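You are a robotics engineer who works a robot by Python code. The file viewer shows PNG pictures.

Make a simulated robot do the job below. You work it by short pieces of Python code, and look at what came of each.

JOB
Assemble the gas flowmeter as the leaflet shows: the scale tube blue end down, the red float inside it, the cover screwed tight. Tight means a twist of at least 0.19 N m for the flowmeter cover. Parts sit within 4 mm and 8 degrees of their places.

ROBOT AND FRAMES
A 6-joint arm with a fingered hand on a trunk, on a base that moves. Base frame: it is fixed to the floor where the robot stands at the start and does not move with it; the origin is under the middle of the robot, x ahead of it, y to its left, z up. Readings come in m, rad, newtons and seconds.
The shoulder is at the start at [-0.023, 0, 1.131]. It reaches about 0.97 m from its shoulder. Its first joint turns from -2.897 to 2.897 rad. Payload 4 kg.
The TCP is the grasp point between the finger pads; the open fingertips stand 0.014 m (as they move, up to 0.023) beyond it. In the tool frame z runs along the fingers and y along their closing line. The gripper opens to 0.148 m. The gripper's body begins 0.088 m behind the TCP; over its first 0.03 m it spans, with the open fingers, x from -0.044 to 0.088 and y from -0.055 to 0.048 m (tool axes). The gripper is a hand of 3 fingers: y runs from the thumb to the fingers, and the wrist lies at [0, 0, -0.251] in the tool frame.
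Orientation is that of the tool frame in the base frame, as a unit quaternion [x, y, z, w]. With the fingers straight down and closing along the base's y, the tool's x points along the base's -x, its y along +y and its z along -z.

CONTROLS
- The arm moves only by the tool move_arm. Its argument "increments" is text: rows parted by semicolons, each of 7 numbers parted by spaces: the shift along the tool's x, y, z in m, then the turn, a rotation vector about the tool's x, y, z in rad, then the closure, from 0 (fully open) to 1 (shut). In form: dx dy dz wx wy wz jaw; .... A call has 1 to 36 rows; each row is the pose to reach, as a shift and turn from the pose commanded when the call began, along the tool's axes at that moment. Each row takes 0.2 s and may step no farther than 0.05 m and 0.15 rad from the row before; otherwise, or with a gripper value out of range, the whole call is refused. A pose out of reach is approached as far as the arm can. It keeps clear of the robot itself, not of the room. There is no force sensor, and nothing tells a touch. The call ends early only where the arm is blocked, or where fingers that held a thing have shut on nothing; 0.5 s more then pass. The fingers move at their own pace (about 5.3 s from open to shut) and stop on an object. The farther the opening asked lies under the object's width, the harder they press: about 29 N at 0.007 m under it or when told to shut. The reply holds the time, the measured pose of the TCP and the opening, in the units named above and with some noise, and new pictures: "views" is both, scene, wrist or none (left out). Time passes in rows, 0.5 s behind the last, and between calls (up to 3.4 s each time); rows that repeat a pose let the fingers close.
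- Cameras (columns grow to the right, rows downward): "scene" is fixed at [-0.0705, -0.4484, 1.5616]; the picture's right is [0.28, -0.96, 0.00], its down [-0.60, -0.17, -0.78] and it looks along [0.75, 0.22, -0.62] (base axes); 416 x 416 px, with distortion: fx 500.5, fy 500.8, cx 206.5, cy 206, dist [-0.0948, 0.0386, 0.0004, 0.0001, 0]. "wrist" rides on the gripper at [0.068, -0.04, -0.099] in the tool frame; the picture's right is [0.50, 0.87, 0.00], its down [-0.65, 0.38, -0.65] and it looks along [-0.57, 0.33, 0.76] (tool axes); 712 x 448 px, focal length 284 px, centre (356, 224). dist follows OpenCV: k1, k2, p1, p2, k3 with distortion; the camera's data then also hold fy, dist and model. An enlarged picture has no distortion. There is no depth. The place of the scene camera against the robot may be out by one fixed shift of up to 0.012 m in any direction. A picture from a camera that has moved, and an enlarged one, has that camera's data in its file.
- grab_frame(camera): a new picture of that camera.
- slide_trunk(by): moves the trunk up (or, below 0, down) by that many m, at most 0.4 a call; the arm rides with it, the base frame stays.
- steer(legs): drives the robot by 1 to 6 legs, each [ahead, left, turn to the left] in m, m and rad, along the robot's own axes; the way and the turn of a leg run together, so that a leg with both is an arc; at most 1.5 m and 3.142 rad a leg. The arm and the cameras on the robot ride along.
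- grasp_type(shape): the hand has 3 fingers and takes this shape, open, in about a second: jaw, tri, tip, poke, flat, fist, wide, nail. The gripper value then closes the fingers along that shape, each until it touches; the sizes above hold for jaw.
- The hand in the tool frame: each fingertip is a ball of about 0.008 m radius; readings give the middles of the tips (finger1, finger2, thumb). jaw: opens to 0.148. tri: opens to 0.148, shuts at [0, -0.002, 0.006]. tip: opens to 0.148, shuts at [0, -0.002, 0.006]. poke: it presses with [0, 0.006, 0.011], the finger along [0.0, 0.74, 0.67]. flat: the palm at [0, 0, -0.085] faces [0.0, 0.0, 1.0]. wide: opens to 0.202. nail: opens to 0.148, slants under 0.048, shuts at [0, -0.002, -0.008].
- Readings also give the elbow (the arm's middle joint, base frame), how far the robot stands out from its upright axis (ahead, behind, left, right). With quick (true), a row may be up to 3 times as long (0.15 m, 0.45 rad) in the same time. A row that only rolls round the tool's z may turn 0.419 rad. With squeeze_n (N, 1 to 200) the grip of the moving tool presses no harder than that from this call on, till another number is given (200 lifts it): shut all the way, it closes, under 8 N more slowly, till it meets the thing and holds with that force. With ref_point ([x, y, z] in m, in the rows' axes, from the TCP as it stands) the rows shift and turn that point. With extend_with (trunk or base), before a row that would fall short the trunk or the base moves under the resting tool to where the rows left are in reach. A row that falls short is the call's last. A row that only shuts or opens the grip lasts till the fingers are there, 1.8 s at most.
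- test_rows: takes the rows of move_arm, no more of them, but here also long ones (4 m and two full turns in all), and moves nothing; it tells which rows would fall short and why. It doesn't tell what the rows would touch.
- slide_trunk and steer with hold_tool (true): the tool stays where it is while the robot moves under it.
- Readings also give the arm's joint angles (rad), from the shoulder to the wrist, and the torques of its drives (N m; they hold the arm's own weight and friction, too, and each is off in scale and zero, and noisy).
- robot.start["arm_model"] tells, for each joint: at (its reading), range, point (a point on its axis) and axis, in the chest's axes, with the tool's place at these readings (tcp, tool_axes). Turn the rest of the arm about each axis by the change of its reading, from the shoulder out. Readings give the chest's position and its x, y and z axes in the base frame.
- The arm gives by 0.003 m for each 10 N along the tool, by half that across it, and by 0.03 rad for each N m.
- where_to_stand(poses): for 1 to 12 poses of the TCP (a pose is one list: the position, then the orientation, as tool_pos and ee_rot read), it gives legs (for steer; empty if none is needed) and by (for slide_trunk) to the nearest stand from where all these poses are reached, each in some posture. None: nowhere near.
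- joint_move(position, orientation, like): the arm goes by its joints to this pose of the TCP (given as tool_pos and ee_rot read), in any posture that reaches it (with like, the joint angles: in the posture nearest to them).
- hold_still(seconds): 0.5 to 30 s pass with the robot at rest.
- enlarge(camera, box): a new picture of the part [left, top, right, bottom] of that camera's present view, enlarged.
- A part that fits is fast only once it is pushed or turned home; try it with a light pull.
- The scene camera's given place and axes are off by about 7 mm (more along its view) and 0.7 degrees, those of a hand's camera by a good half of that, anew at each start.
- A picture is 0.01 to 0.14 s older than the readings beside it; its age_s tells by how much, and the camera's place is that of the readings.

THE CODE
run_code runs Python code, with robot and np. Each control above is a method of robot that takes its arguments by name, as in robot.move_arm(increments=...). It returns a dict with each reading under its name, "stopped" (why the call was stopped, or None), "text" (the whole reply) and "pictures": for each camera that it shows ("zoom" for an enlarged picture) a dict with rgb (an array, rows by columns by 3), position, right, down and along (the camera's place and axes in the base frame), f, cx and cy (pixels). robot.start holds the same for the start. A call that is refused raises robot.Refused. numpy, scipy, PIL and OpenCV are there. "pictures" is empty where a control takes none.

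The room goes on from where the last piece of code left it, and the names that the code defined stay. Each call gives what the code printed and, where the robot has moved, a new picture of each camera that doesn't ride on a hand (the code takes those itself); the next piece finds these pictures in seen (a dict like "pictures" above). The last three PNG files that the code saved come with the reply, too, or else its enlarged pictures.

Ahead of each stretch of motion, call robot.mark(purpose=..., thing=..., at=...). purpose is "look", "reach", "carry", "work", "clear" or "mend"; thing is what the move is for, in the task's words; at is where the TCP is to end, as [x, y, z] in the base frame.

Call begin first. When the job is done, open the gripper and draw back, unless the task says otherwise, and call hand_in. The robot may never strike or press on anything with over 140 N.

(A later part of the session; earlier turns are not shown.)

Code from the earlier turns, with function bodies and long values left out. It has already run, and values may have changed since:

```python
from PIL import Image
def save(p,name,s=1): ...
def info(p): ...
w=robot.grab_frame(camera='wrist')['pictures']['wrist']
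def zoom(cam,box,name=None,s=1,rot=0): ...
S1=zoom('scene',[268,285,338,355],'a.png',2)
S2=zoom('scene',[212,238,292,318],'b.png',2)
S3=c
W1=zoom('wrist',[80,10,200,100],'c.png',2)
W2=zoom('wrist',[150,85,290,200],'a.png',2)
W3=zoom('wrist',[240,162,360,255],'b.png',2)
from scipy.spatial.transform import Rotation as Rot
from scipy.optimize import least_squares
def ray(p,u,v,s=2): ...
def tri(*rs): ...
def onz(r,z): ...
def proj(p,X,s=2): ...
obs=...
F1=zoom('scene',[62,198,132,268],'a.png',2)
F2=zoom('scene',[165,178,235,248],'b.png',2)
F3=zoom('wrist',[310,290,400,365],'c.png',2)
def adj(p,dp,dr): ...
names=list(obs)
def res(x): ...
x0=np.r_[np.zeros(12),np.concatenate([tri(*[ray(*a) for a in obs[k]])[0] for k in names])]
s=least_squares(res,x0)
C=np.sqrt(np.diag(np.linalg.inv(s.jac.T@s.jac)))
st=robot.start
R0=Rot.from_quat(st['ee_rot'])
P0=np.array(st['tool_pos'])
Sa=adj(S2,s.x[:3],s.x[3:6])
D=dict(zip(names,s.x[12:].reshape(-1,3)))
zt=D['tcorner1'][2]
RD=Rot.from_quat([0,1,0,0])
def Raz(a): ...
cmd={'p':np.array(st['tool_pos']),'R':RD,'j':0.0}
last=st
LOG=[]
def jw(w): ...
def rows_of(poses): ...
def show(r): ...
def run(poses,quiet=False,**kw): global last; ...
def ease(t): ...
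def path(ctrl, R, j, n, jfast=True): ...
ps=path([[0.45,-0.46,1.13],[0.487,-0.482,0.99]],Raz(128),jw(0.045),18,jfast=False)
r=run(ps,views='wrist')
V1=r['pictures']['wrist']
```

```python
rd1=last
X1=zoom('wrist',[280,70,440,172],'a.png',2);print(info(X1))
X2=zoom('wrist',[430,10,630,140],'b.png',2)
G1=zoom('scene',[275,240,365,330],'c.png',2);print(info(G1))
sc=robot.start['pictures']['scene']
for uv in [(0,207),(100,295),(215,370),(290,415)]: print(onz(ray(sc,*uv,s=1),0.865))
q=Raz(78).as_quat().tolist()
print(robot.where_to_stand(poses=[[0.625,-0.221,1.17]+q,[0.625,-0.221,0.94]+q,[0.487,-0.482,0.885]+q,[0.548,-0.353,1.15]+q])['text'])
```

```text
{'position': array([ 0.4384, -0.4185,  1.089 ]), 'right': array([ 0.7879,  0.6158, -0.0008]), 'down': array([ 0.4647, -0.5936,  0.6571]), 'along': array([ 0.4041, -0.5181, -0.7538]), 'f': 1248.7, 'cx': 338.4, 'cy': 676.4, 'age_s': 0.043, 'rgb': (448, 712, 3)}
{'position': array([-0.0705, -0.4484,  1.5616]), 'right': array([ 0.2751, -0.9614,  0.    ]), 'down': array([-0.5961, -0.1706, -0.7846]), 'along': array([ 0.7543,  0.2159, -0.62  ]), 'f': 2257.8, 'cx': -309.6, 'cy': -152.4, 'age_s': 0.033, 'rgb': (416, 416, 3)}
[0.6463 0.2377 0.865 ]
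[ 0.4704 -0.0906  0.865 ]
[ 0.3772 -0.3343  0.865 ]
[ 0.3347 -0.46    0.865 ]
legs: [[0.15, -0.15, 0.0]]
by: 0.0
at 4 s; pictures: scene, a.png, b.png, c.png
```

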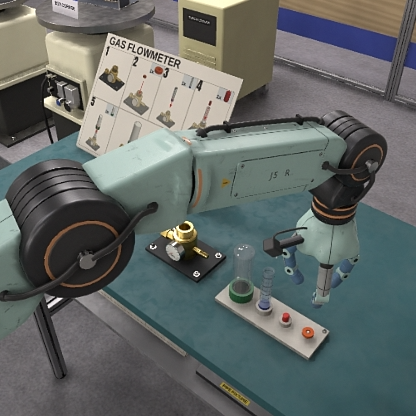

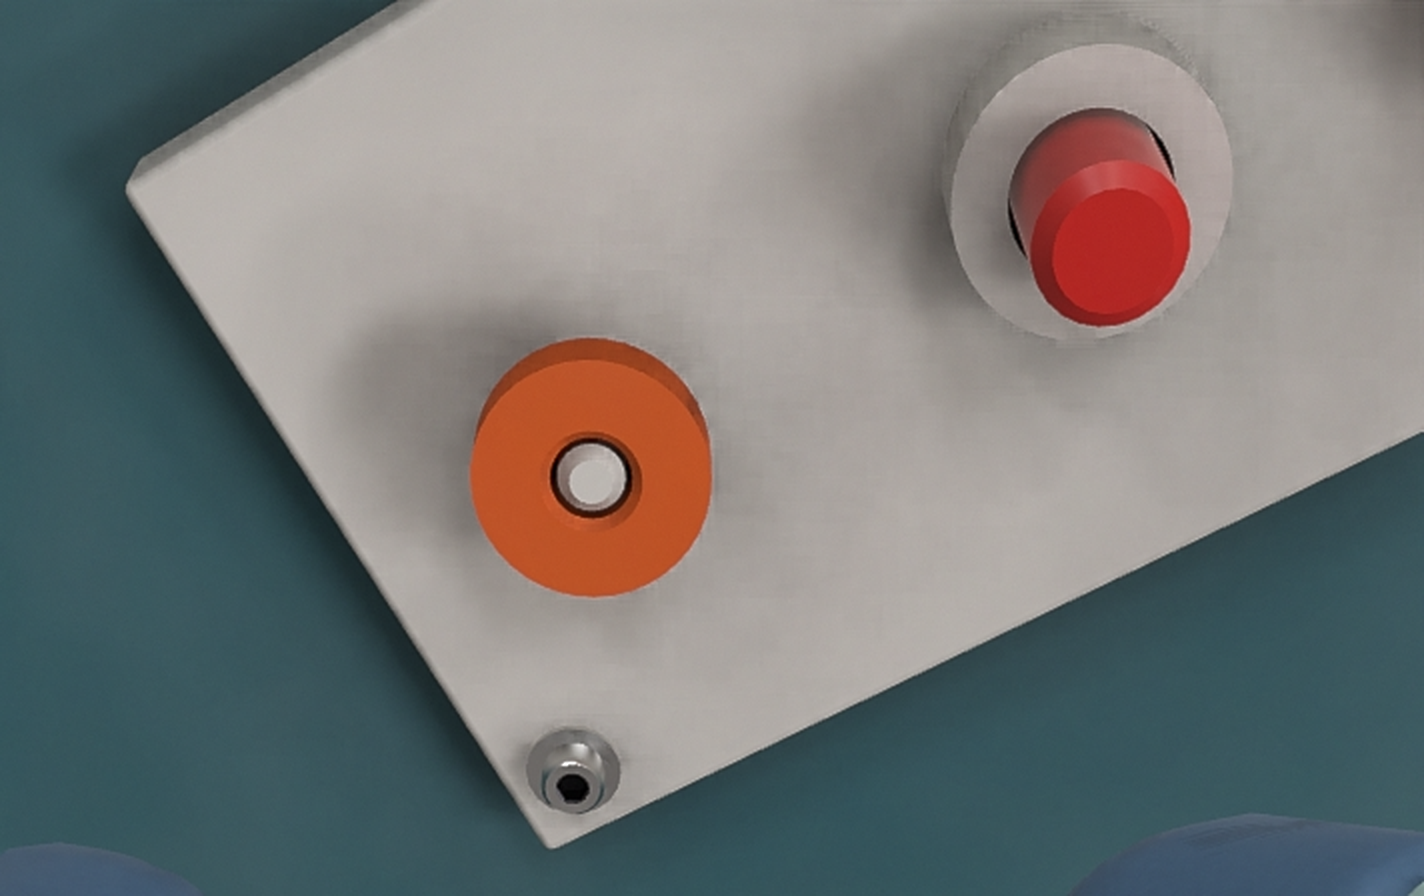

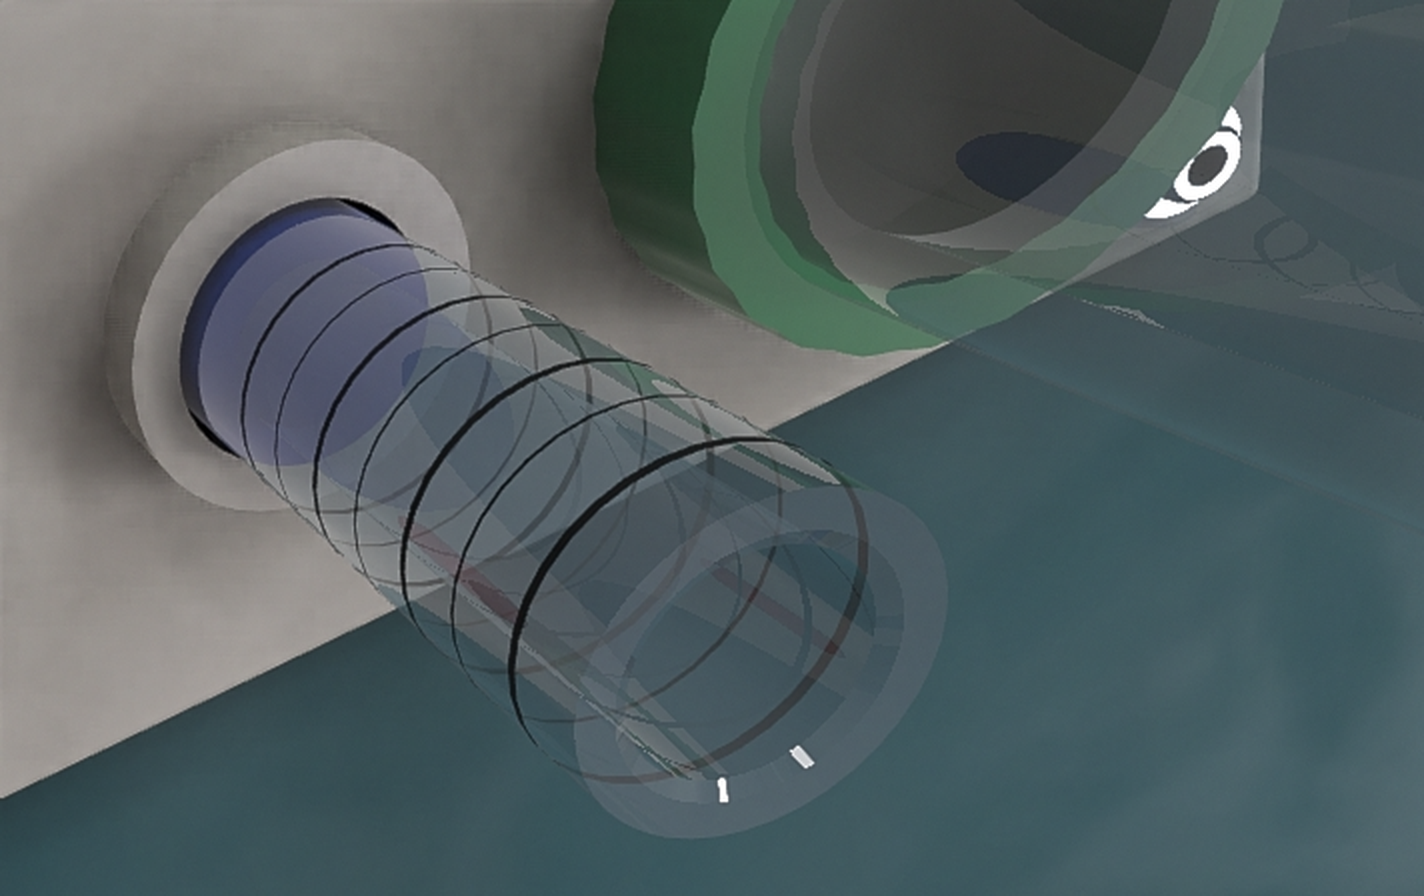

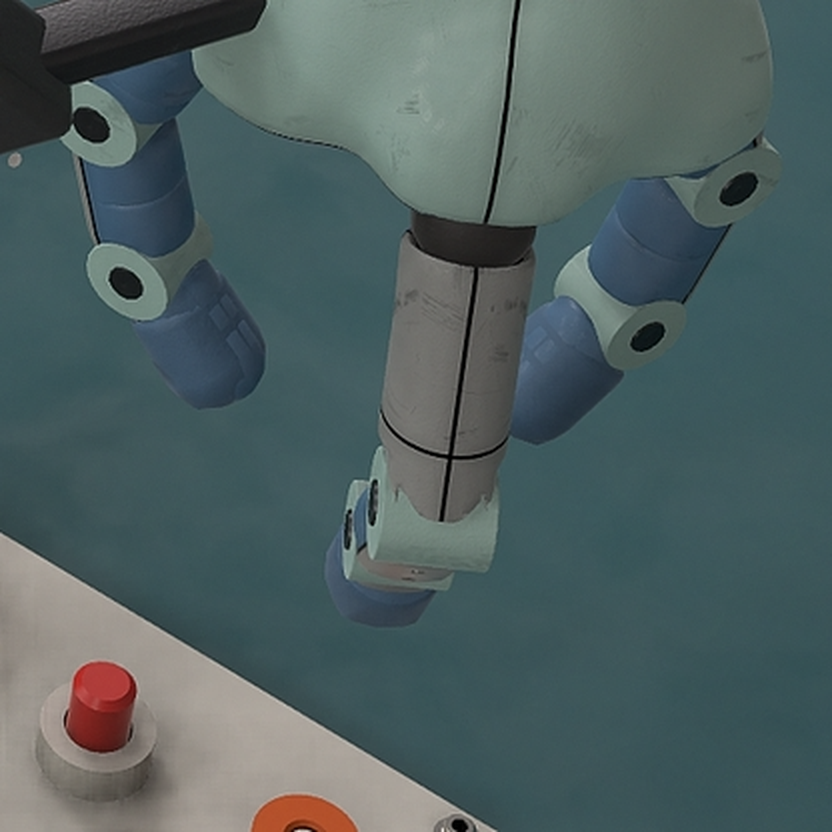

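```python
def camR(p):
    M=np.stack([p['right'],p['down'],p['along']],1);U,_,Vt=np.linalg.svd(M);return U@Vt
def adjw(p,he,nz=np.zeros(6)):
    M=camR(p);return adj(p,M@he[:3]+nz[:3],M@he[3:]+nz[3:])
OB={
'pin':[('s',S1,472,551),(0,W1,536,305),(1,X1,592,481)],
'float':[('s',S1,215,350),(0,W1,882,688),(1,X1,1113,251)],
'tscrew1':[('s',S1,670,533),(0,W1,297,311),(1,X1,572,788)],
'tscrew2':[(0,W2,826,599),(1,X2,1208,166)],
'tcorner1':[('s',S1,728,546),(0,W1,235,288),(1,X1,552,848)],
'tcorner2':[('s',S2,28,620),(0,W2,1088,430)],
'tcorner3':[(0,W2,839,631),(1,X2,1257,190)],
'tubetop':[('s',S2,588,339),(1,X2,761,661)],
'c1':[('s',G1,124,283),(1,V1,910,351)],
'c2':[('s',G1,91,124),(1,V1,1066,452)],
'c3':[('s',F1,425,555),(0,w,568.5*2,138*2)],
'c4':[('s',F1,486,261),(0,w,593*2,224*2)],
'c5':[('s',F2,461,596),(0,w,125*2,139*2)],
'c6':[('s',F2,340,336),(0,w,100.5*2,228*2)],
}
for k in('bore','b1','b2','b3','b4','barb'):OB[k]=[('s',)+obs[k][0],(0,)+obs[k][1]]
def bundle(nv,verbose=True):
    names=list(OB)
    def cam(x,i,p): return adj(p,x[:3],x[3:6]) if i=='s' else adjw(p,x[6:12],x[12+6*i:18+6*i])
    def res(x):
        out=[];D=dict(zip(names,x[12+6*nv:].reshape(-1,3)))
        for k in names:
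            for i,p,u,v in OB[k]: out+=list((proj(cam(x,i,p),D[k])-[u,v])/(3 if k[0]=='c' or k=='tubetop' else 1.5))
        out+=list(x[0:3]/0.008)+list(x[3:6]/0.008)+list(x[6:9]/0.003)+list(x[9:12]/0.005)
        for i in range(nv): out+=list(x[12+6*i:15+6*i]/0.0004)+list(x[15+6*i:18+6*i]/0.0012)
        for k in('b2','b3','b4'):out.append((D[k][2]-D['b1'][2])/0.0002)
        for k in('tcorner2','tcorner3'):out.append((D['tcorner1'][2]-D[k][2])/0.0003)
        out.append((D['tscrew1'][2]-D['tscrew2'][2])/0.0002)
        out+=list((D['bore'][:2]-(D['b1']+D['b2']+D['b3']+D['b4'])[:2]/4)/0.0005)
        return np.array(out)
    x0=np.r_[np.zeros(12+6*nv),np.concatenate([tri(*[ray(*a[1:]) for a in OB[k]])[0] for k in names])]
    s=least_squares(res,x0);C=np.sqrt(np.diag(np.linalg.inv(s.jac.T@s.jac)))
    print('cost',s.cost,'n',len(s.fun)-len(x0));print('scene',s.x[:6],C[:6]);print('he',s.x[6:12],C[6:12]);print(s.x[12:12+6*nv].reshape(-1,6))
    D=dict(zip(names,s.x[12+6*nv:].reshape(-1,3)))
    if verbose:
        for k,e in zip(names,C[12+6*nv:].reshape(-1,3)):print(k,D[k],e)
    return s.x,D
BX,D=bundle(2)
import cv2
def circ3(c,r,n=90,nrm=(0,0,1)):
    nrm=np.array(nrm,float);nrm/=np.linalg.norm(nrm);a=np.cross(nrm,[0.3,0.9,0.1]);a/=np.linalg.norm(a);b=np.cross(nrm,a)
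    t=np.linspace(0,2*np.pi,n,endpoint=False);return np.asarray(c)+r*(np.outer(np.cos(t),a)+np.outer(np.sin(t),b))
def overlay(p,sets,name,s=2):
    im=np.array(Image.fromarray(np.asarray(p['rgb']).astype(np.uint8)).resize((p['rgb'].shape[1]*s,p['rgb'].shape[0]*s),Image.LANCZOS))
    cols=[(255,255,0),(0,255,0),(255,0,255),(0,255,255),(255,0,0),(255,255,255)]
    for i,X in enumerate(sets):
        for u,v in proj(p,X,s): 
            if abs(u)<1e4 and abs(v)<1e4: cv2.circle(im,(int(u),int(v)),1,cols[i%6],-1)
    Image.fromarray(im).save(name)
def balls(rd,p):
    R=Rot.from_quat(rd['ee_rot']);out=[]
    for t in rd['fingertips']:
        c=np.array(rd['tool_pos'])+R.apply(t);out.append(circ3(c,0.008,60,c-p['position']))
    return out
T1=zoom('wrist',[230,150,490,310]);q=adjw(T1,BX[6:12]);overlay(q,balls(rd1,q),'a.png')
q=adj(G1,BX[:3],BX[3:6]);overlay(q,balls(rd1,q),'b.png')
q=adjw(w,BX[6:12]);overlay(q,balls(st,q),'c.png')
```

```text
cost 16.91009155480416 n 36
scene [ 0.01   -0.006   0.0117 -0.0117  0.0101 -0.0016] [0.0026 0.0022 0.0034 0.0023 0.0021 0.0042]
he [ 0.0021 -0.0034 -0.0008 -0.0037  0.0022  0.0042] [0.0011 0.002  0.0023 0.002  0.0031 0.0034]
[[-0.     -0.     -0.      0.0003 -0.0005  0.0001]
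 [ 0.      0.      0.      0.0004  0.     -0.0002]]
pin [ 0.4838 -0.4835  0.884 ] [0.0013 0.0011 0.0033]
float [ 0.5017 -0.4425  0.8938] [0.0014 0.001  0.0033]
tscrew1 [ 0.5019 -0.5113  0.8751] [0.0014 0.0012 0.0033]
tscrew2 [ 0.578  -0.3415  0.875 ] [0.0017 0.0013 0.0033]
tcorner1 [ 0.5055 -0.52    0.8704] [0.0014 0.0012 0.0033]
tcorner2 [ 0.5234 -0.3098  0.8703] [0.0015 0.0012 0.0033]
tcorner3 [ 0.5866 -0.338   0.8705] [0.0017 0.0014 0.0033]
tubetop [ 0.5176 -0.4016  0.9743] [0.0029 0.0011 0.0044]
c1 [ 0.4958 -0.4342  1.0051] [0.0023 0.0011 0.0037]
c2 [ 0.5013 -0.4245  1.0354] [0.0032 0.0011 0.0039]
c3 [ 0.3115 -0.2202  1.1715] [0.0011 0.0016 0.003 ]
c4 [ 0.3211 -0.2266  1.2035] [0.0011 0.0017 0.0029]
c5 [ 0.3751 -0.3306  1.1714] [0.0013 0.001  0.003 ]
c6 [ 0.3743 -0.3183  1.2033] [0.0015 0.0011 0.003 ]
bore [ 0.6217 -0.2225  0.9379] [0.0024 0.0018 0.0035]
b1 [ 0.568  -0.2619  0.8777] [0.0021 0.0015 0.0037]
b2 [ 0.6279 -0.2889  0.8777] [0.0024 0.0016 0.0037]
b3 [ 0.6154 -0.156   0.8777] [0.0025 0.002  0.0037]
b4 [ 0.6753 -0.1828  0.8777] [0.0028 0.0021 0.0037]
barb [ 0.5994 -0.2752  0.8926] [0.0025 0.0015 0.0038]
at 4 s; pictures: a.png, b.png, c.png
```

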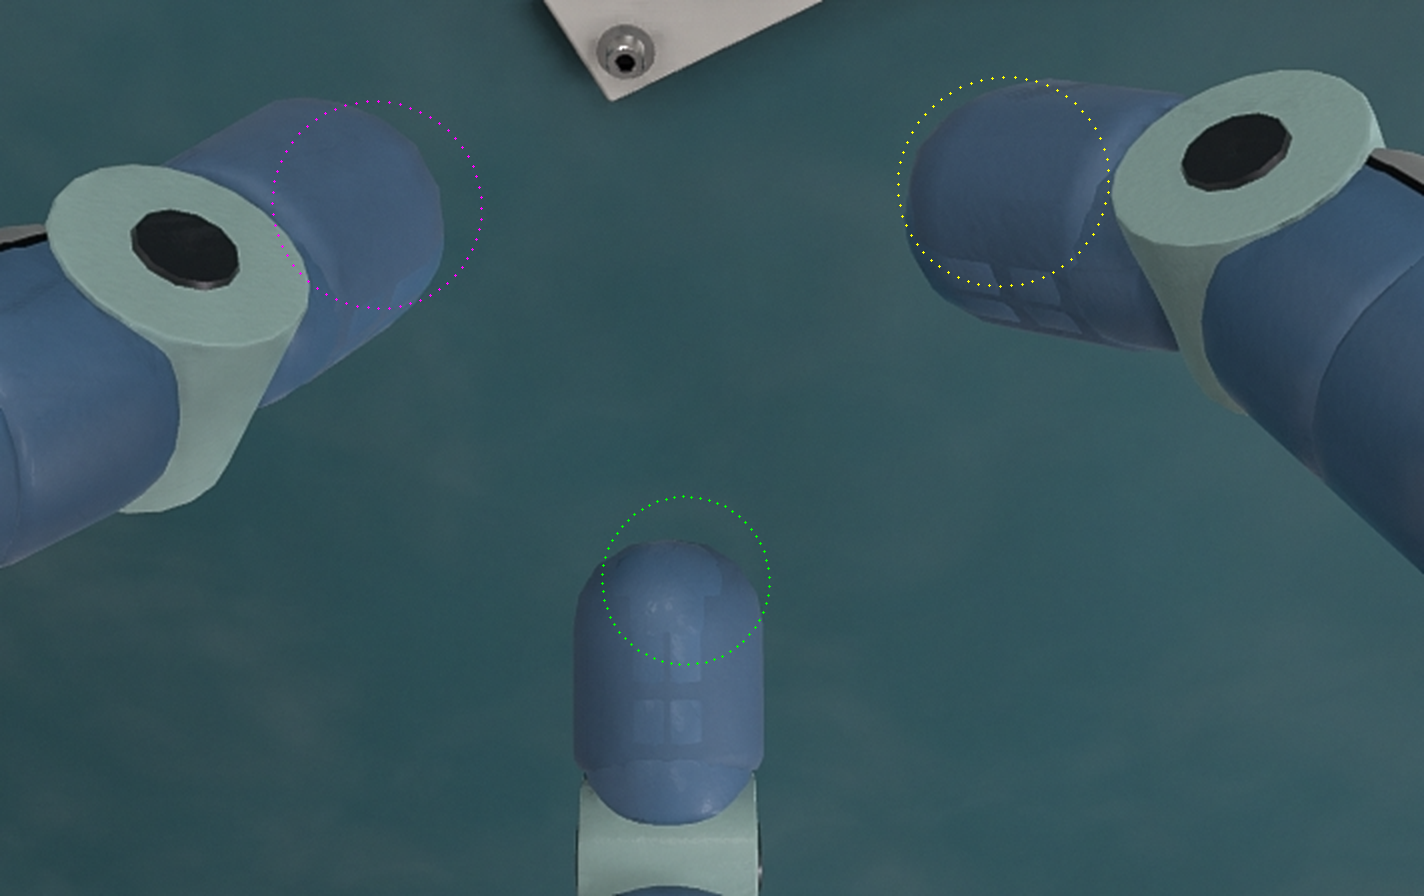

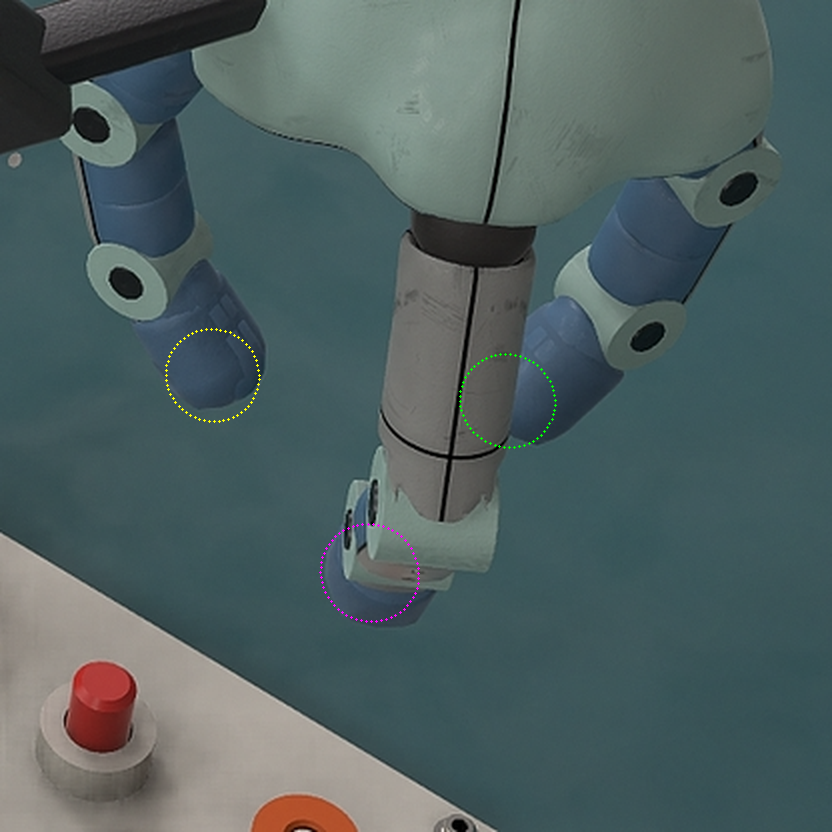

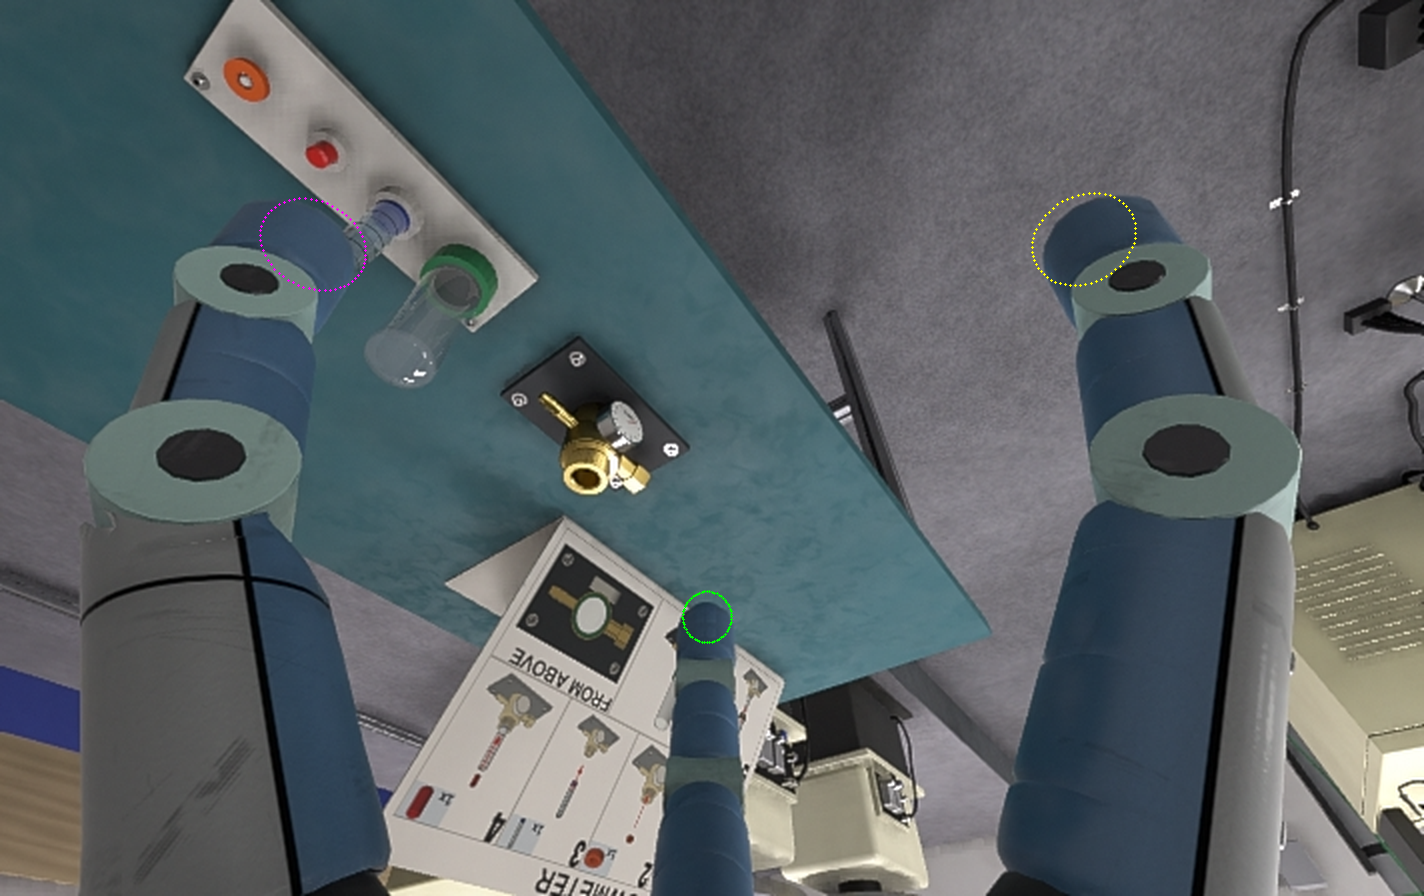

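```python
E={'f1':np.array([np.cos(np.pi/6),np.sin(np.pi/6),0]),'f2':np.array([-np.cos(np.pi/6),np.sin(np.pi/6),0]),'th':np.array([0,-1.,0])}
IDX={'f1':0,'f2':1,'th':2}
RDS=[st,rd1];WP=[w,V1]
# nominal mount
for rd,p in zip(RDS,WP):
    R=Rot.from_quat(rd['ee_rot']);print(R.inv().apply(p['position']-np.array(rd['tool_pos'])),R.inv().apply(camR(p).T).ravel(), rd['ee_rot'])
def capc(p,u,v,s=2,rad=40):
    im=np.asarray(p['rgb']).astype(float).mean(2);u=int(u/s);v=int(v/s)
    m=(im<70).astype(np.uint8);n,l=cv2.connectedComponents(m);k=l[v,u];ys,xs=np.nonzero(l==k)
    return (xs.mean()+.5)*s,(ys.mean()+.5)*s,len(xs)
for a in [(T1,185,248),(T1,1237,151),(V1,319,455),(V1,1066,452),(w,250,278),(w,201,455),(w,1137,275),(w,1186,449),(G1,124,283),(G1,647,336),(G1,738,189)]:print(a[1:],capc(*a))
```

```text
[ 0.0687 -0.0393 -0.0996] [ 0.4974  0.8675  0.0018 -0.6551  0.3769 -0.6548 -0.5687  0.3245  0.7558] [-0.001, 1.0, 0.001, 0.0]
[ 0.0667 -0.0396 -0.0989] [ 0.4998  0.8662  0.0016 -0.6546  0.3789 -0.6541 -0.5672  0.3258  0.7564] [0.656, 0.755, 0.0, 0.002]
(185, 248) (np.float64(185.26796116504855), np.float64(249.1851132686084), 1545)
(1237, 151) (np.float64(1235.454363757495), np.float64(152.35509660226515), 1501)
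(319, 455) (np.float64(319.4298780487805), np.float64(456.1158536585366), 656)
(1066, 452) (np.float64(1065.9492063492064), np.float64(453.02222222222224), 630)
(250, 278) (np.float64(249.36094674556213), np.float64(279.1715976331361), 338)
(201, 455) (np.float64(201.1224043715847), np.float64(455.5136612021858), 915)
(1137, 275) (np.float64(1136.8813056379822), np.float64(276.25222551928783), 337)
(1186, 449) (np.float64(1186.4961664841182), np.float64(450.95180722891564), 913)
(124, 283) (np.float64(126.06060606060606), np.float64(283.74747474747477), 198)
(647, 336) (np.float64(647.8131868131868), np.float64(337.0769230769231), 182)
(738, 189) (np.float64(739.2946428571429), np.float64(189.21428571428572), 224)
at 4 s; pictures: none, as the robot has not moved
```

```python
cc=0.7556;ss=np.sqrt(1-cc*cc);c3=np.cos(np.pi/6)
MR=np.stack([[0.5,c3,0],[-c3*cc,0.5*cc,-ss],[-c3*ss,0.5*ss,cc]],1);MP=np.array([0.0684,-0.0395,-0.099])
def toolof(p):
    R=camR(p)@MR.T;return p['position']-R@MP,R
for p in WP:
    P,R=toolof(p);print(P,R[:,2])
OB['c1']=[('s',G1,124.5,283.5),(1,T1,1236.5,152)]
OB['c2']=[('s',G1,91.5,124.5),(1,V1,1066,452.5)]
OB['c3']=[('s',F1,425,555),(0,w,1137,275.7)]
OB['c4']=[('s',F1,486,261),(0,w,1186.5,450.5)]
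OB['c5']=[('s',F2,461,596),(0,w,249.4,278.7)]
OB['c6']=[('s',F2,340,336),(0,w,201,455)]
OB['c7']=[(1,T1,185,248)];OB['c8']=[(1,V1,319.4,455.6)]
OB['c9']=[('s',G1,647.8,337)];OB['ca']=[('s',G1,739,189)]
CAPS=[('c1','c2',1,'f1',-1),('c3','c4',0,'f1',-1),('c5','c6',0,'th',1),('c7','c8',1,'th',1),('c9','ca',1,'f2',1)]
MID=[(0,F3,685,470),(0,F3,690,200),(1,T1,668,700),(1,T1,669,560),(1,V1,702,850)]  # points on finger2's middle plane
def bundle(verbose=True):
    nv=len(WP);names=list(OB);n0=12+6*nv
    def cam(x,i,p): return adj(p,x[:3],x[3:6]) if i=='s' else adjw(p,x[6:12],x[12+6*i:18+6*i])
    def res(x,pr=False):
        out=[];D=dict(zip(names,x[n0+4:].reshape(-1,3)));h1,h2,L2,L3=x[n0:n0+4]
        for k in names:
            for i,p,u,v in OB[k]: out+=list((proj(cam(x,i,p),D[k])-[u,v])/(3 if k=='tubetop' else 1.5))
        out+=list(x[0:3]/0.008)+list(x[3:6]/0.008)+list(x[6:9]/0.003)+list(x[9:12]/0.005)
        for i in range(nv): out+=list(x[12+6*i:15+6*i]/0.0003)+list(x[15+6*i:18+6*i]/0.0008)
        for k in('b2','b3','b4'):out.append((D[k][2]-D['b1'][2])/0.0002)
        for k in('tcorner2','tcorner3'):out.append((D['tcorner1'][2]-D[k][2])/0.0003)
        out.append((D['tscrew1'][2]-D['tscrew2'][2])/0.0002)
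        out+=list((D['bore'][:2]-(D['b1']+D['b2']+D['b3']+D['b4'])[:2]/4)/0.0005)
        TP=[toolof(adj(WP[i],x[12+6*i:15+6*i],x[15+6*i:18+6*i])) for i in range(nv)]
        for a,b,i,f,sg in CAPS:
            P,R=TP[i];A=R.T@(D[a]-P);B=R.T@(D[b]-P);e=E[f];t=np.cross([0,0,1],e)*sg
            tip=np.array(RDS[i]['fingertips'][IDX[f]])
            l2=np.hypot((A-B)@e,(A-B)[2]);l3=np.hypot((A-tip)@e,(A-tip)[2])
            out+=[(A@t-h1)/0.0003,(B@t-h2)/0.0003,(l2-L2)/0.0002,(l3-L3)/0.0003]
            if pr:print(f,i,'r,z mid',np.array([B@e,B[2]]),'dist',np.array([A@e,A[2]]),'tip',np.array([tip@e,tip[2]]),np.array([A@t,B@t,l2,l3]))
        for i,p,u,v in MID:
            P,R=TP[i];o,d=ray(cam(x,i,p),u,v);X=R.T@(o+d*0.15-P);out.append(X@np.cross([0,0,1],E['f2'])/0.0005)
        return np.array(out)
    def init(k):
        if k in D: return D[k]
        if len(OB[k])>1: return tri(*[ray(*a[1:]) for a in OB[k]])[0]
        return onz(ray(*OB[k][0][1:]),1.02)
    x0=np.r_[np.zeros(n0),0.009,0.01,0.034,0.027,np.concatenate([init(k) for k in names])]
    for k,z in(('c7',1.005),('c8',1.035),('c9',1.005),('ca',1.035)):
        if k not in D:
            i,p,u,v=OB[k][0];j=n0+4+3*names.index(k);x0[j:j+3]=onz(ray(cam(np.r_[BX[:12],np.zeros(99)],i,p),u,v),z)
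    x0[:12]=BX[:12]
    s=least_squares(res,x0,x_scale=0.001);C=np.sqrt(np.diag(np.linalg.inv(s.jac.T@s.jac)))
    print('cost',s.cost,'n',len(s.fun)-len(x0));print('scene',s.x[:6],C[:6]);print('he',s.x[6:12],C[6:12]);print(s.x[12:n0].reshape(-1,6),s.x[n0:n0+4])
    res(s.x,verbose)
    Dn=dict(zip(names,s.x[n0+4:].reshape(-1,3)))
    for k,e in zip(names,C[n0+4:].reshape(-1,3)):
        if k[0]!='c':print(k,Dn[k],e)
    return s.x,Dn
BX,D=bundle()
q=adjw(T1,BX[6:12]);overlay(q,balls(rd1,q),'a.png')
def balls2(rd,p0,q):
    P,R=toolof(p0);return [circ3(P+R@t,0.008,60,P+R@t-q['position']) for t in np.array(rd['fingertips'])]
overlay(q,balls2(rd1,V1,q),'a.png')
q=adj(G1,BX[:3],BX[3:6]);overlay(q,balls2(rd1,V1,q),'b.png')
```

```text
[ 0.3838 -0.2518  1.1519] [ 0.0006  0.0003 -1.    ]
[ 0.4871 -0.481   0.9902] [ 0.001  -0.0027 -1.    ]
cost 18.69735432292687 n 53
scene [ 0.0098 -0.0049  0.011  -0.0128  0.0108 -0.0035] [0.0012 0.0012 0.0019 0.0012 0.0013 0.002 ]
he [ 0.0021 -0.0041  0.0009 -0.003   0.0004  0.005 ] [0.0003 0.001  0.001  0.0013 0.0017 0.0014]
[[-0.0001  0.     -0.      0.0002 -0.0002 -0.    ]
 [ 0.     -0.      0.      0.0002  0.     -0.    ]] [0.0081 0.0088 0.0341 0.0244]
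f1 1 r,z mid [ 0.0567 -0.0447] dist [ 0.0464 -0.0122] tip [0.0296 0.0054] [0.0081 0.0088 0.0341 0.0244]
f1 0 r,z mid [ 0.0665 -0.0499] dist [ 0.078  -0.0178] tip [0.0822 0.0063] [0.0082 0.0088 0.0341 0.0245]
th 0 r,z mid [ 0.0663 -0.0497] dist [ 0.0788 -0.0179] tip [0.0822 0.0063] [0.0081 0.0088 0.0341 0.0244]
th 1 r,z mid [ 0.057  -0.0447] dist [ 0.0382 -0.0162] tip [0.0265 0.0052] [0.0081 0.0088 0.0341 0.0244]
f2 1 r,z mid [ 0.0573 -0.0446] dist [ 0.0468 -0.0121] tip [0.0294 0.0049] [0.0082 0.0088 0.0341 0.0244]
pin [ 0.4839 -0.4842  0.8818] [0.0005 0.0005 0.0014]
float [ 0.502  -0.4432  0.8917] [0.0006 0.0005 0.0015]
tscrew1 [ 0.502  -0.5121  0.873 ] [0.0005 0.0006 0.0014]
tscrew2 [ 0.5784 -0.3422  0.8729] [0.0008 0.0005 0.0014]
tcorner1 [ 0.5056 -0.5208  0.8683] [0.0005 0.0006 0.0014]
tcorner2 [ 0.5238 -0.3104  0.8681] [0.0007 0.0005 0.0015]
tcorner3 [ 0.5871 -0.3386  0.8683] [0.0008 0.0006 0.0014]
tubetop [ 0.5184 -0.4021  0.9719] [0.0021 0.0005 0.003 ]
bore [ 0.6224 -0.2231  0.9357] [0.0017 0.0007 0.0021]
b1 [ 0.5686 -0.2625  0.8754] [0.0015 0.0006 0.0022]
b2 [ 0.6285 -0.2896  0.8754] [0.0017 0.0006 0.0022]
b3 [ 0.6162 -0.1566  0.8754] [0.0017 0.0009 0.0022]
b4 [ 0.676  -0.1835  0.8754] [0.0019 0.0008 0.0022]
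barb [ 0.6001 -0.2758  0.8903] [0.0018 0.0006 0.0024]
at 4 s; pictures: a.png, b.png
```

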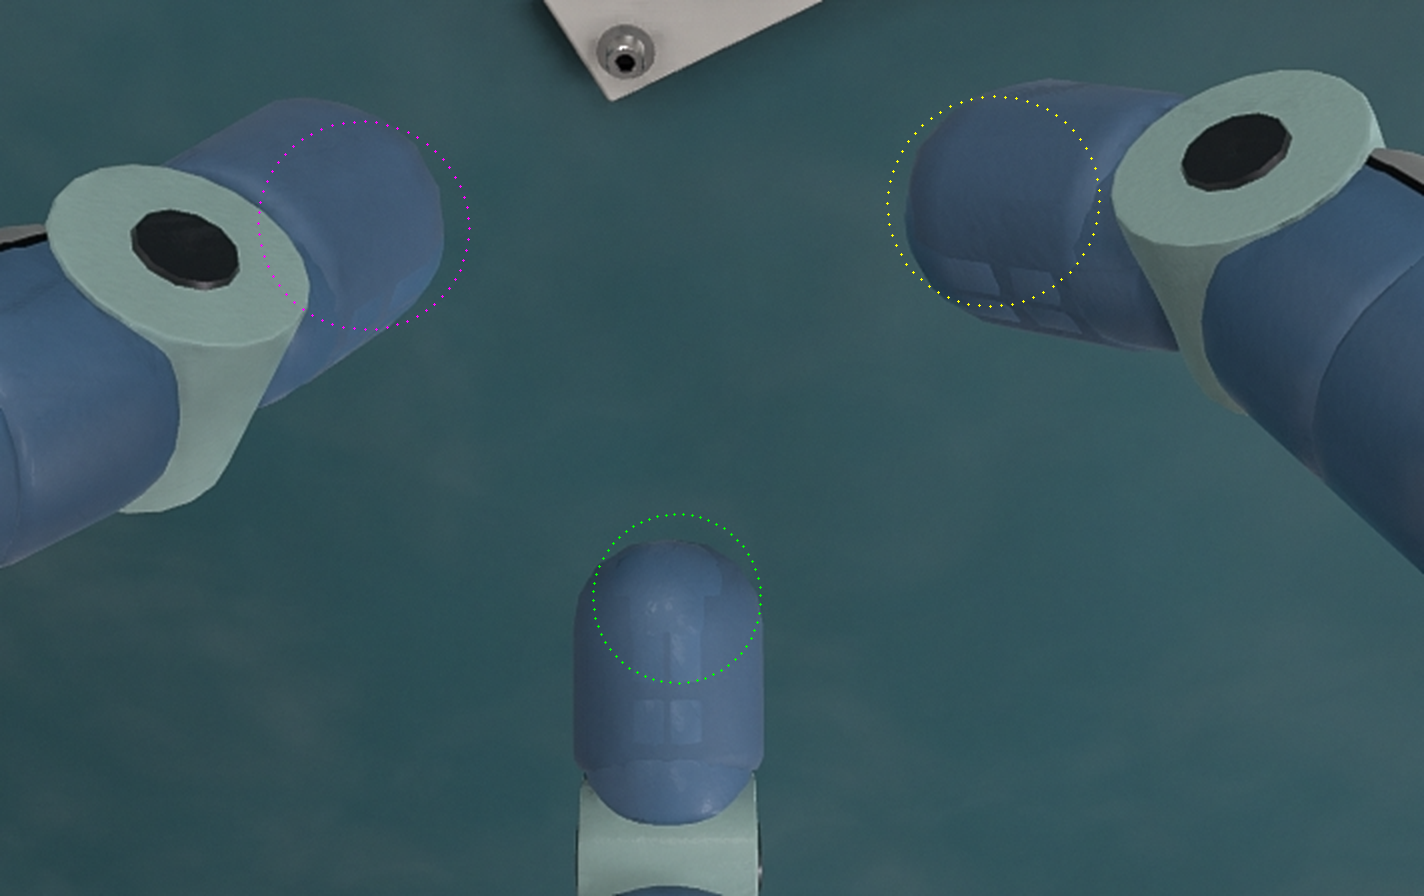

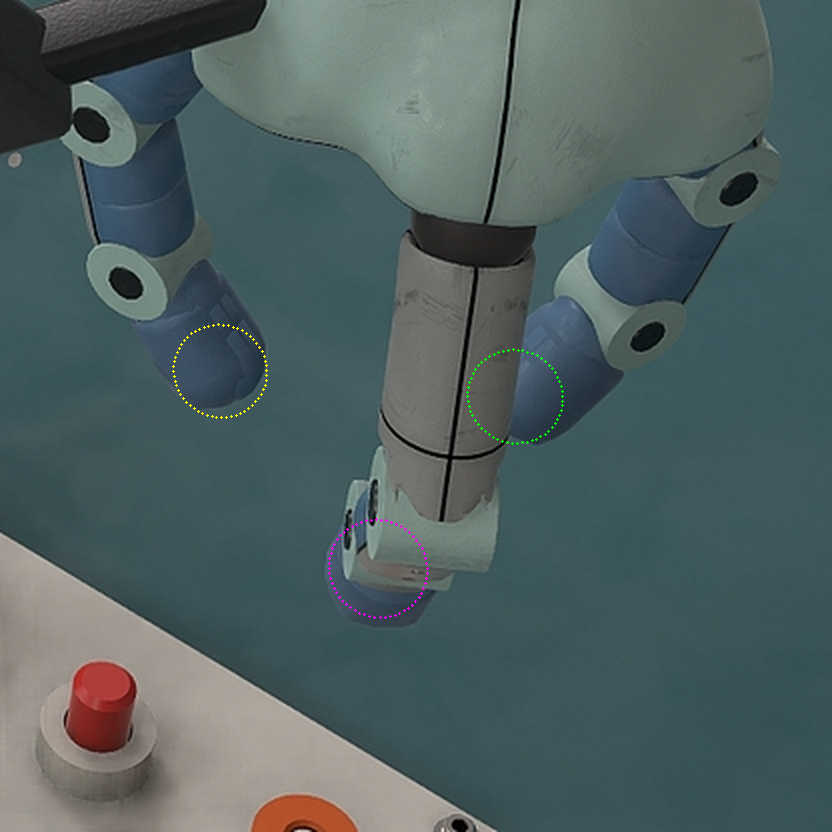

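```python
from scipy.ndimage import map_coordinates,gaussian_filter
def SC(p): return adj(p,BX[:3],BX[3:6])
def WC(p): return adjw(p,BX[6:12])
def edges(p,X,win=4,keep=None,thr=2.0):
    im=gaussian_filter(np.asarray(p['rgb']).astype(float),(0.8,0.8,0))
    U=proj(p,X,1);T=np.roll(U,-1,0)-np.roll(U,1,0);N=np.stack([T[:,1],-T[:,0]],1);N/=np.linalg.norm(N,axis=1)[:,None]
    ts=np.arange(-win,win+.01,0.2);out=[]
    for i,(u,n) in enumerate(zip(U,N)):
        if keep is not None and not keep[i]:continue
        Q=u+ts[:,None]*n
        if Q.min()<1 or Q[:,0].max()>im.shape[1]-1 or Q[:,1].max()>im.shape[0]-1:continue
        v=np.stack([map_coordinates(im[...,c],[Q[:,1]-.5,Q[:,0]-.5],order=1) for c in range(3)],1)
        g=gaussian_filter(np.linalg.norm(np.gradient(v,axis=0),axis=1)/0.2,3);k=g.argmax()
        if 0<k<len(ts)-1 and g[k]>thr:out.append(Q[k])
    return np.array(out).reshape(-1,2)
def side(p,c,X,which,lim=0.0):
    d=p['position'][:2]-c[:2];d/=np.linalg.norm(d);e=(X[:,:2]-c[:2]);e/=np.linalg.norm(e,axis=1)[:,None]
    if which=='near':return e@d>lim
    if which=='far':return e@d<-lim
    if callable(which):return which(np.degrees(np.arctan2(d[0]*e[:,1]-d[1]*e[:,0],e@d)))
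    return None
def backz(p,U,z):
    d=p['along']+np.outer((U[:,0]-p['cx'])/p['f'],p['right'])+np.outer((U[:,1]-p['cy'])/p['f'],p['down'])
    return p['position']+d*((z-p['position'][2])/d[:,2])[:,None]
def fitc(ps,c,r,which=None,fixr=False,fixz=False,wins=(6,3,2),pr=''):
    x=np.r_[c,r].astype(float);xi=x.copy()
    ws=which if isinstance(which,list) else [which]*len(ps)
    for win in wins:
        X=circ3(x[:3],x[3],120);Es=[edges(p,X,win,side(p,x[:3],X,wh)) for p,wh in zip(ps,ws)]
        def f(y):
            o=[np.linalg.norm(backz(p,U,y[2])[:,:2]-y[:2],axis=1)-y[3] for p,U in zip(ps,Es)]
            return np.concatenate(o)*1000
        fr=[0,1]+([] if fixz else [2])+([] if fixr else [3])
        def g(z):
            y=x.copy();y[fr]=z;return f(y)
        s=least_squares(g,x[fr],loss='cauchy',f_scale=0.08,x_scale=0.001);x[fr]=s.x
    print(pr,'c',np.round(x[:3]*1000,2),'dia %.2f'%(x[3]*2000),'med res %.3f'%np.median(np.abs(s.fun)),[len(e) for e in Es])
    return x[:3],x[3]
sealc,sealr=fitc([SC(S1),WC(W1),WC(X1)],D['pin']+[0,0,.0003],0.0101,pr='seal top')
sb=fitc([SC(S1),WC(W1),WC(X1)],sealc-[0,0,.005],sealr,'near',fixr=True,pr='seal bottom')
borec,rimr=fitc([SC(S3),WC(W3)],D['bore'],0.0158,pr='rim')
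ch=fitc([SC(S3),WC(W3)],borec,0.0115,fixz=True,wins=(3,2),pr='chamfer')
bi=fitc([SC(S3),WC(W3)],borec-[0,0,0.0012],0.0102,lambda a:abs(a)>60,fixz=True,wins=(3,2),pr='bore in')
ft=fitc([SC(S1),WC(W1),WC(X1)],D['float'],0.0046,wins=(3,2),pr='float top')
overlay(WC(W3),[circ3(borec,rimr),circ3(*ch),circ3(*bi)],'a.png')
overlay(WC(X1),[circ3(sealc,sealr),circ3(*sb),circ3(*ft),circ3(ft[0]-[0,0,.0015],.006)],'b.png')
```

```text
seal top c [ 483.78 -484.28  882.12] dia 20.01 med res 0.023 [115, 115, 115]
seal bottom c [ 483.82 -484.3   877.07] dia 20.01 med res 0.024 [60, 60, 60]
rim c [ 623.09 -222.94  935.34] dia 33.15 med res 0.050 [120, 119]
chamfer c [ 623.1  -222.96  935.34] dia 24.00 med res 0.058 [120, 118]
bore in c [ 622.7  -223.03  934.14] dia 20.97 med res 0.033 [65, 66]
float top c [ 502.18 -443.19  891.37] dia 9.07 med res 0.050 [99, 96, 109]
at 4 s; pictures: a.png, b.png
```

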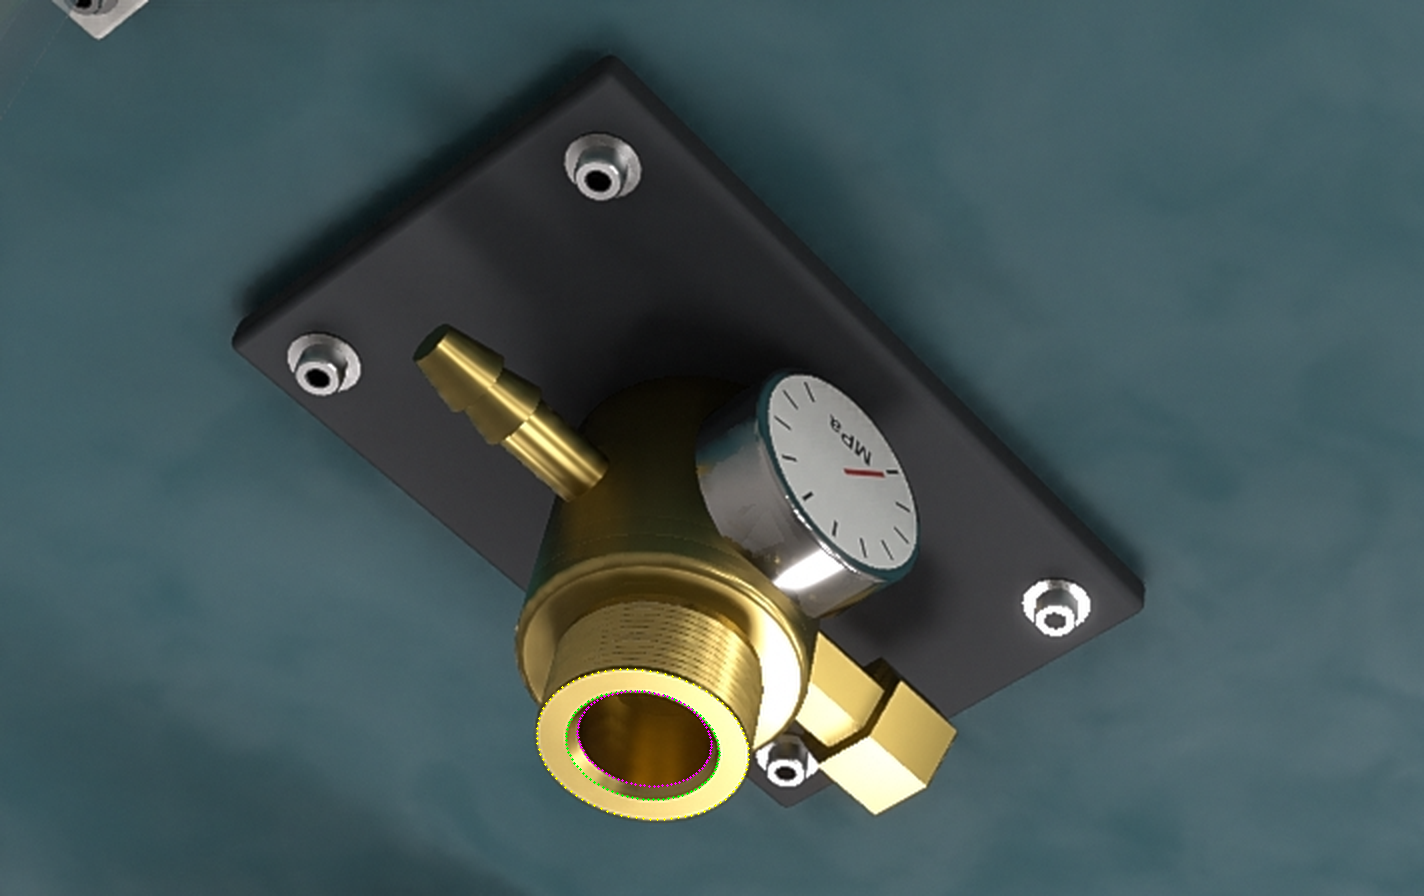

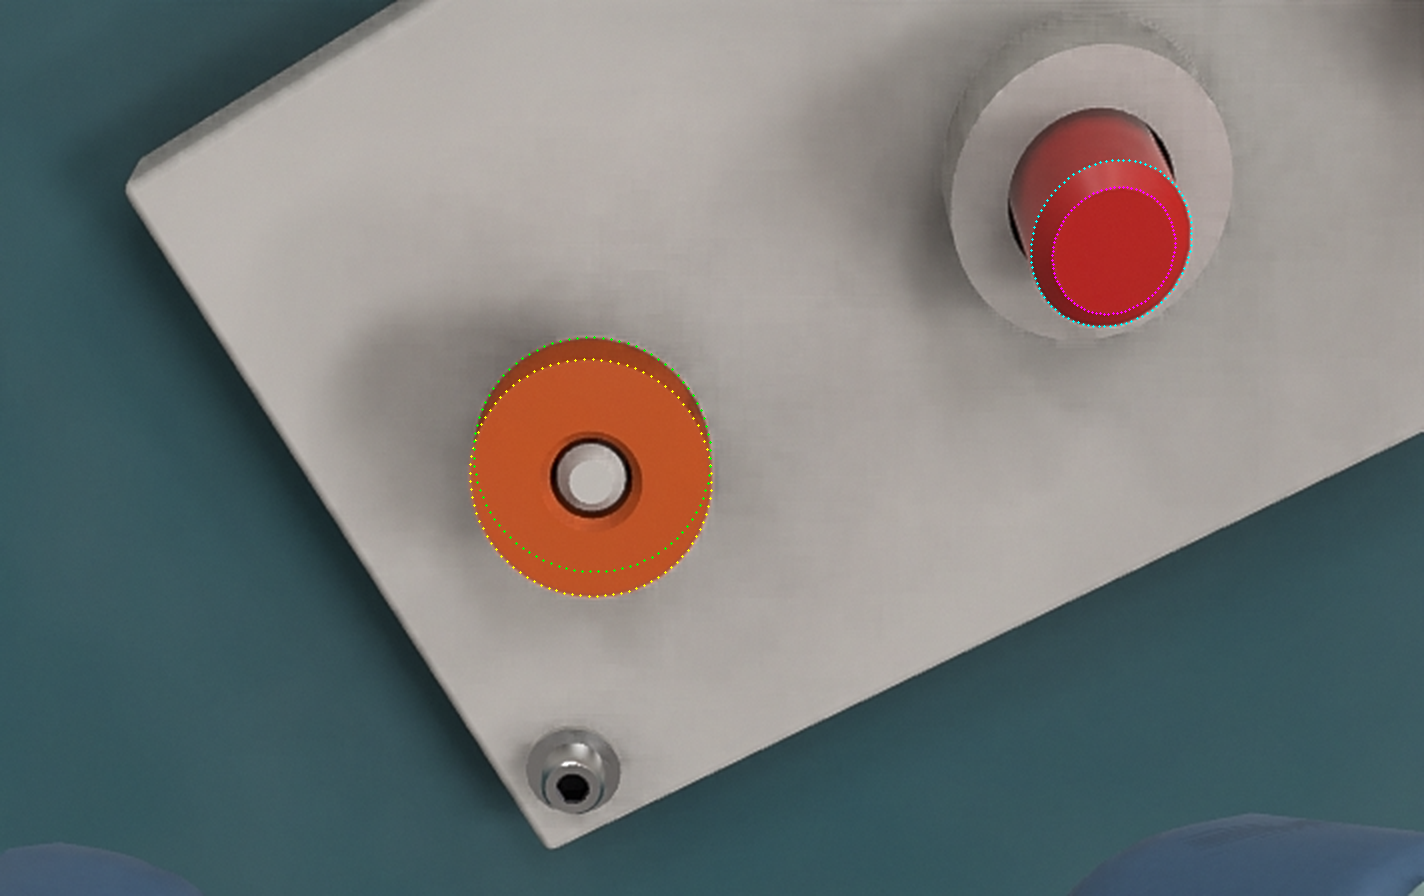

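```python
def tp(r=None):
    p=(r or robot.grab_frame(camera='wrist'))['pictures']['wrist'];P,R=toolof(p)
    print('tool',np.round(P*1000,2),'off cmd',np.round((P-cmd['p'])*1000,2),'z axis',R[:,2]);return P,R,p
ps=path([[0.4827,-0.4846,0.94],[0.4827,-0.4846,0.91],[0.4827,-0.4846,0.8875]],Raz(96),jw(0.034),12)
# finish the turn in the first two thirds
w0=(Raz(96)*cmd['R'].inv()).as_rotvec()
ps=[(p,Rot.from_rotvec(w0*ease(min(1,(i+1)/8)))*cmd['R'],j) for i,(p,R,j) in enumerate(ps)]
robot.mark(purpose='reach',thing='orange seal',at=[0.4827,-0.4838,0.887])
r=run(ps,views='wrist');P,R,V2=tp(r);rd2=r
Y1=zoom('wrist',[226,130,486,294],'a.png',2)
Y2=zoom('scene',[270,285,345,360],'b.png',2)
c,_=fitc([WC(Y1)],sealc,0.01,fixr=True,wins=(12,4,2),pr='seal');print(R.T@(c-P))
save(V2,'c.png',2)
```

```text
stopped None
clock 6.9
tool_pos [0.4834, -0.4852, 0.8873]
ee_rot [0.837, 0.547, 0.002, 0.001]
grip_width 0.0339
fingertips [[0.0208, 0.013, 0.0062], [-0.0218, 0.0121, 0.0057], [-0.0006, -0.025, 0.0059]]
joint angles [0.77, 1.117, 0.0, 0.733, 0.099, 1.201, -0.387]
joint torques [4.19, -29.21, -0.86, -6.03, -0.07, 0.06, -0.07]
chest position [-0.0524, 0.0004, 1.1342]
robot x, y, heading [0.0002, -0.0011, -0.001]
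err mm [ 0.7 -0.6 -0.2] rot [ 0.0005 -0.0044  0.0058] None
tool [ 483.45 -483.22  887.65] off cmd [0.75 1.38 0.15] z axis [ 0.0052  0.0051 -1.    ]
seal c [ 484.18 -483.33  882.56] dia 20.00 med res 0.005 [118]
[0.0002 0.0007 0.0051]
at 7 s; pictures: scene, a.png, b.png, c.png
```

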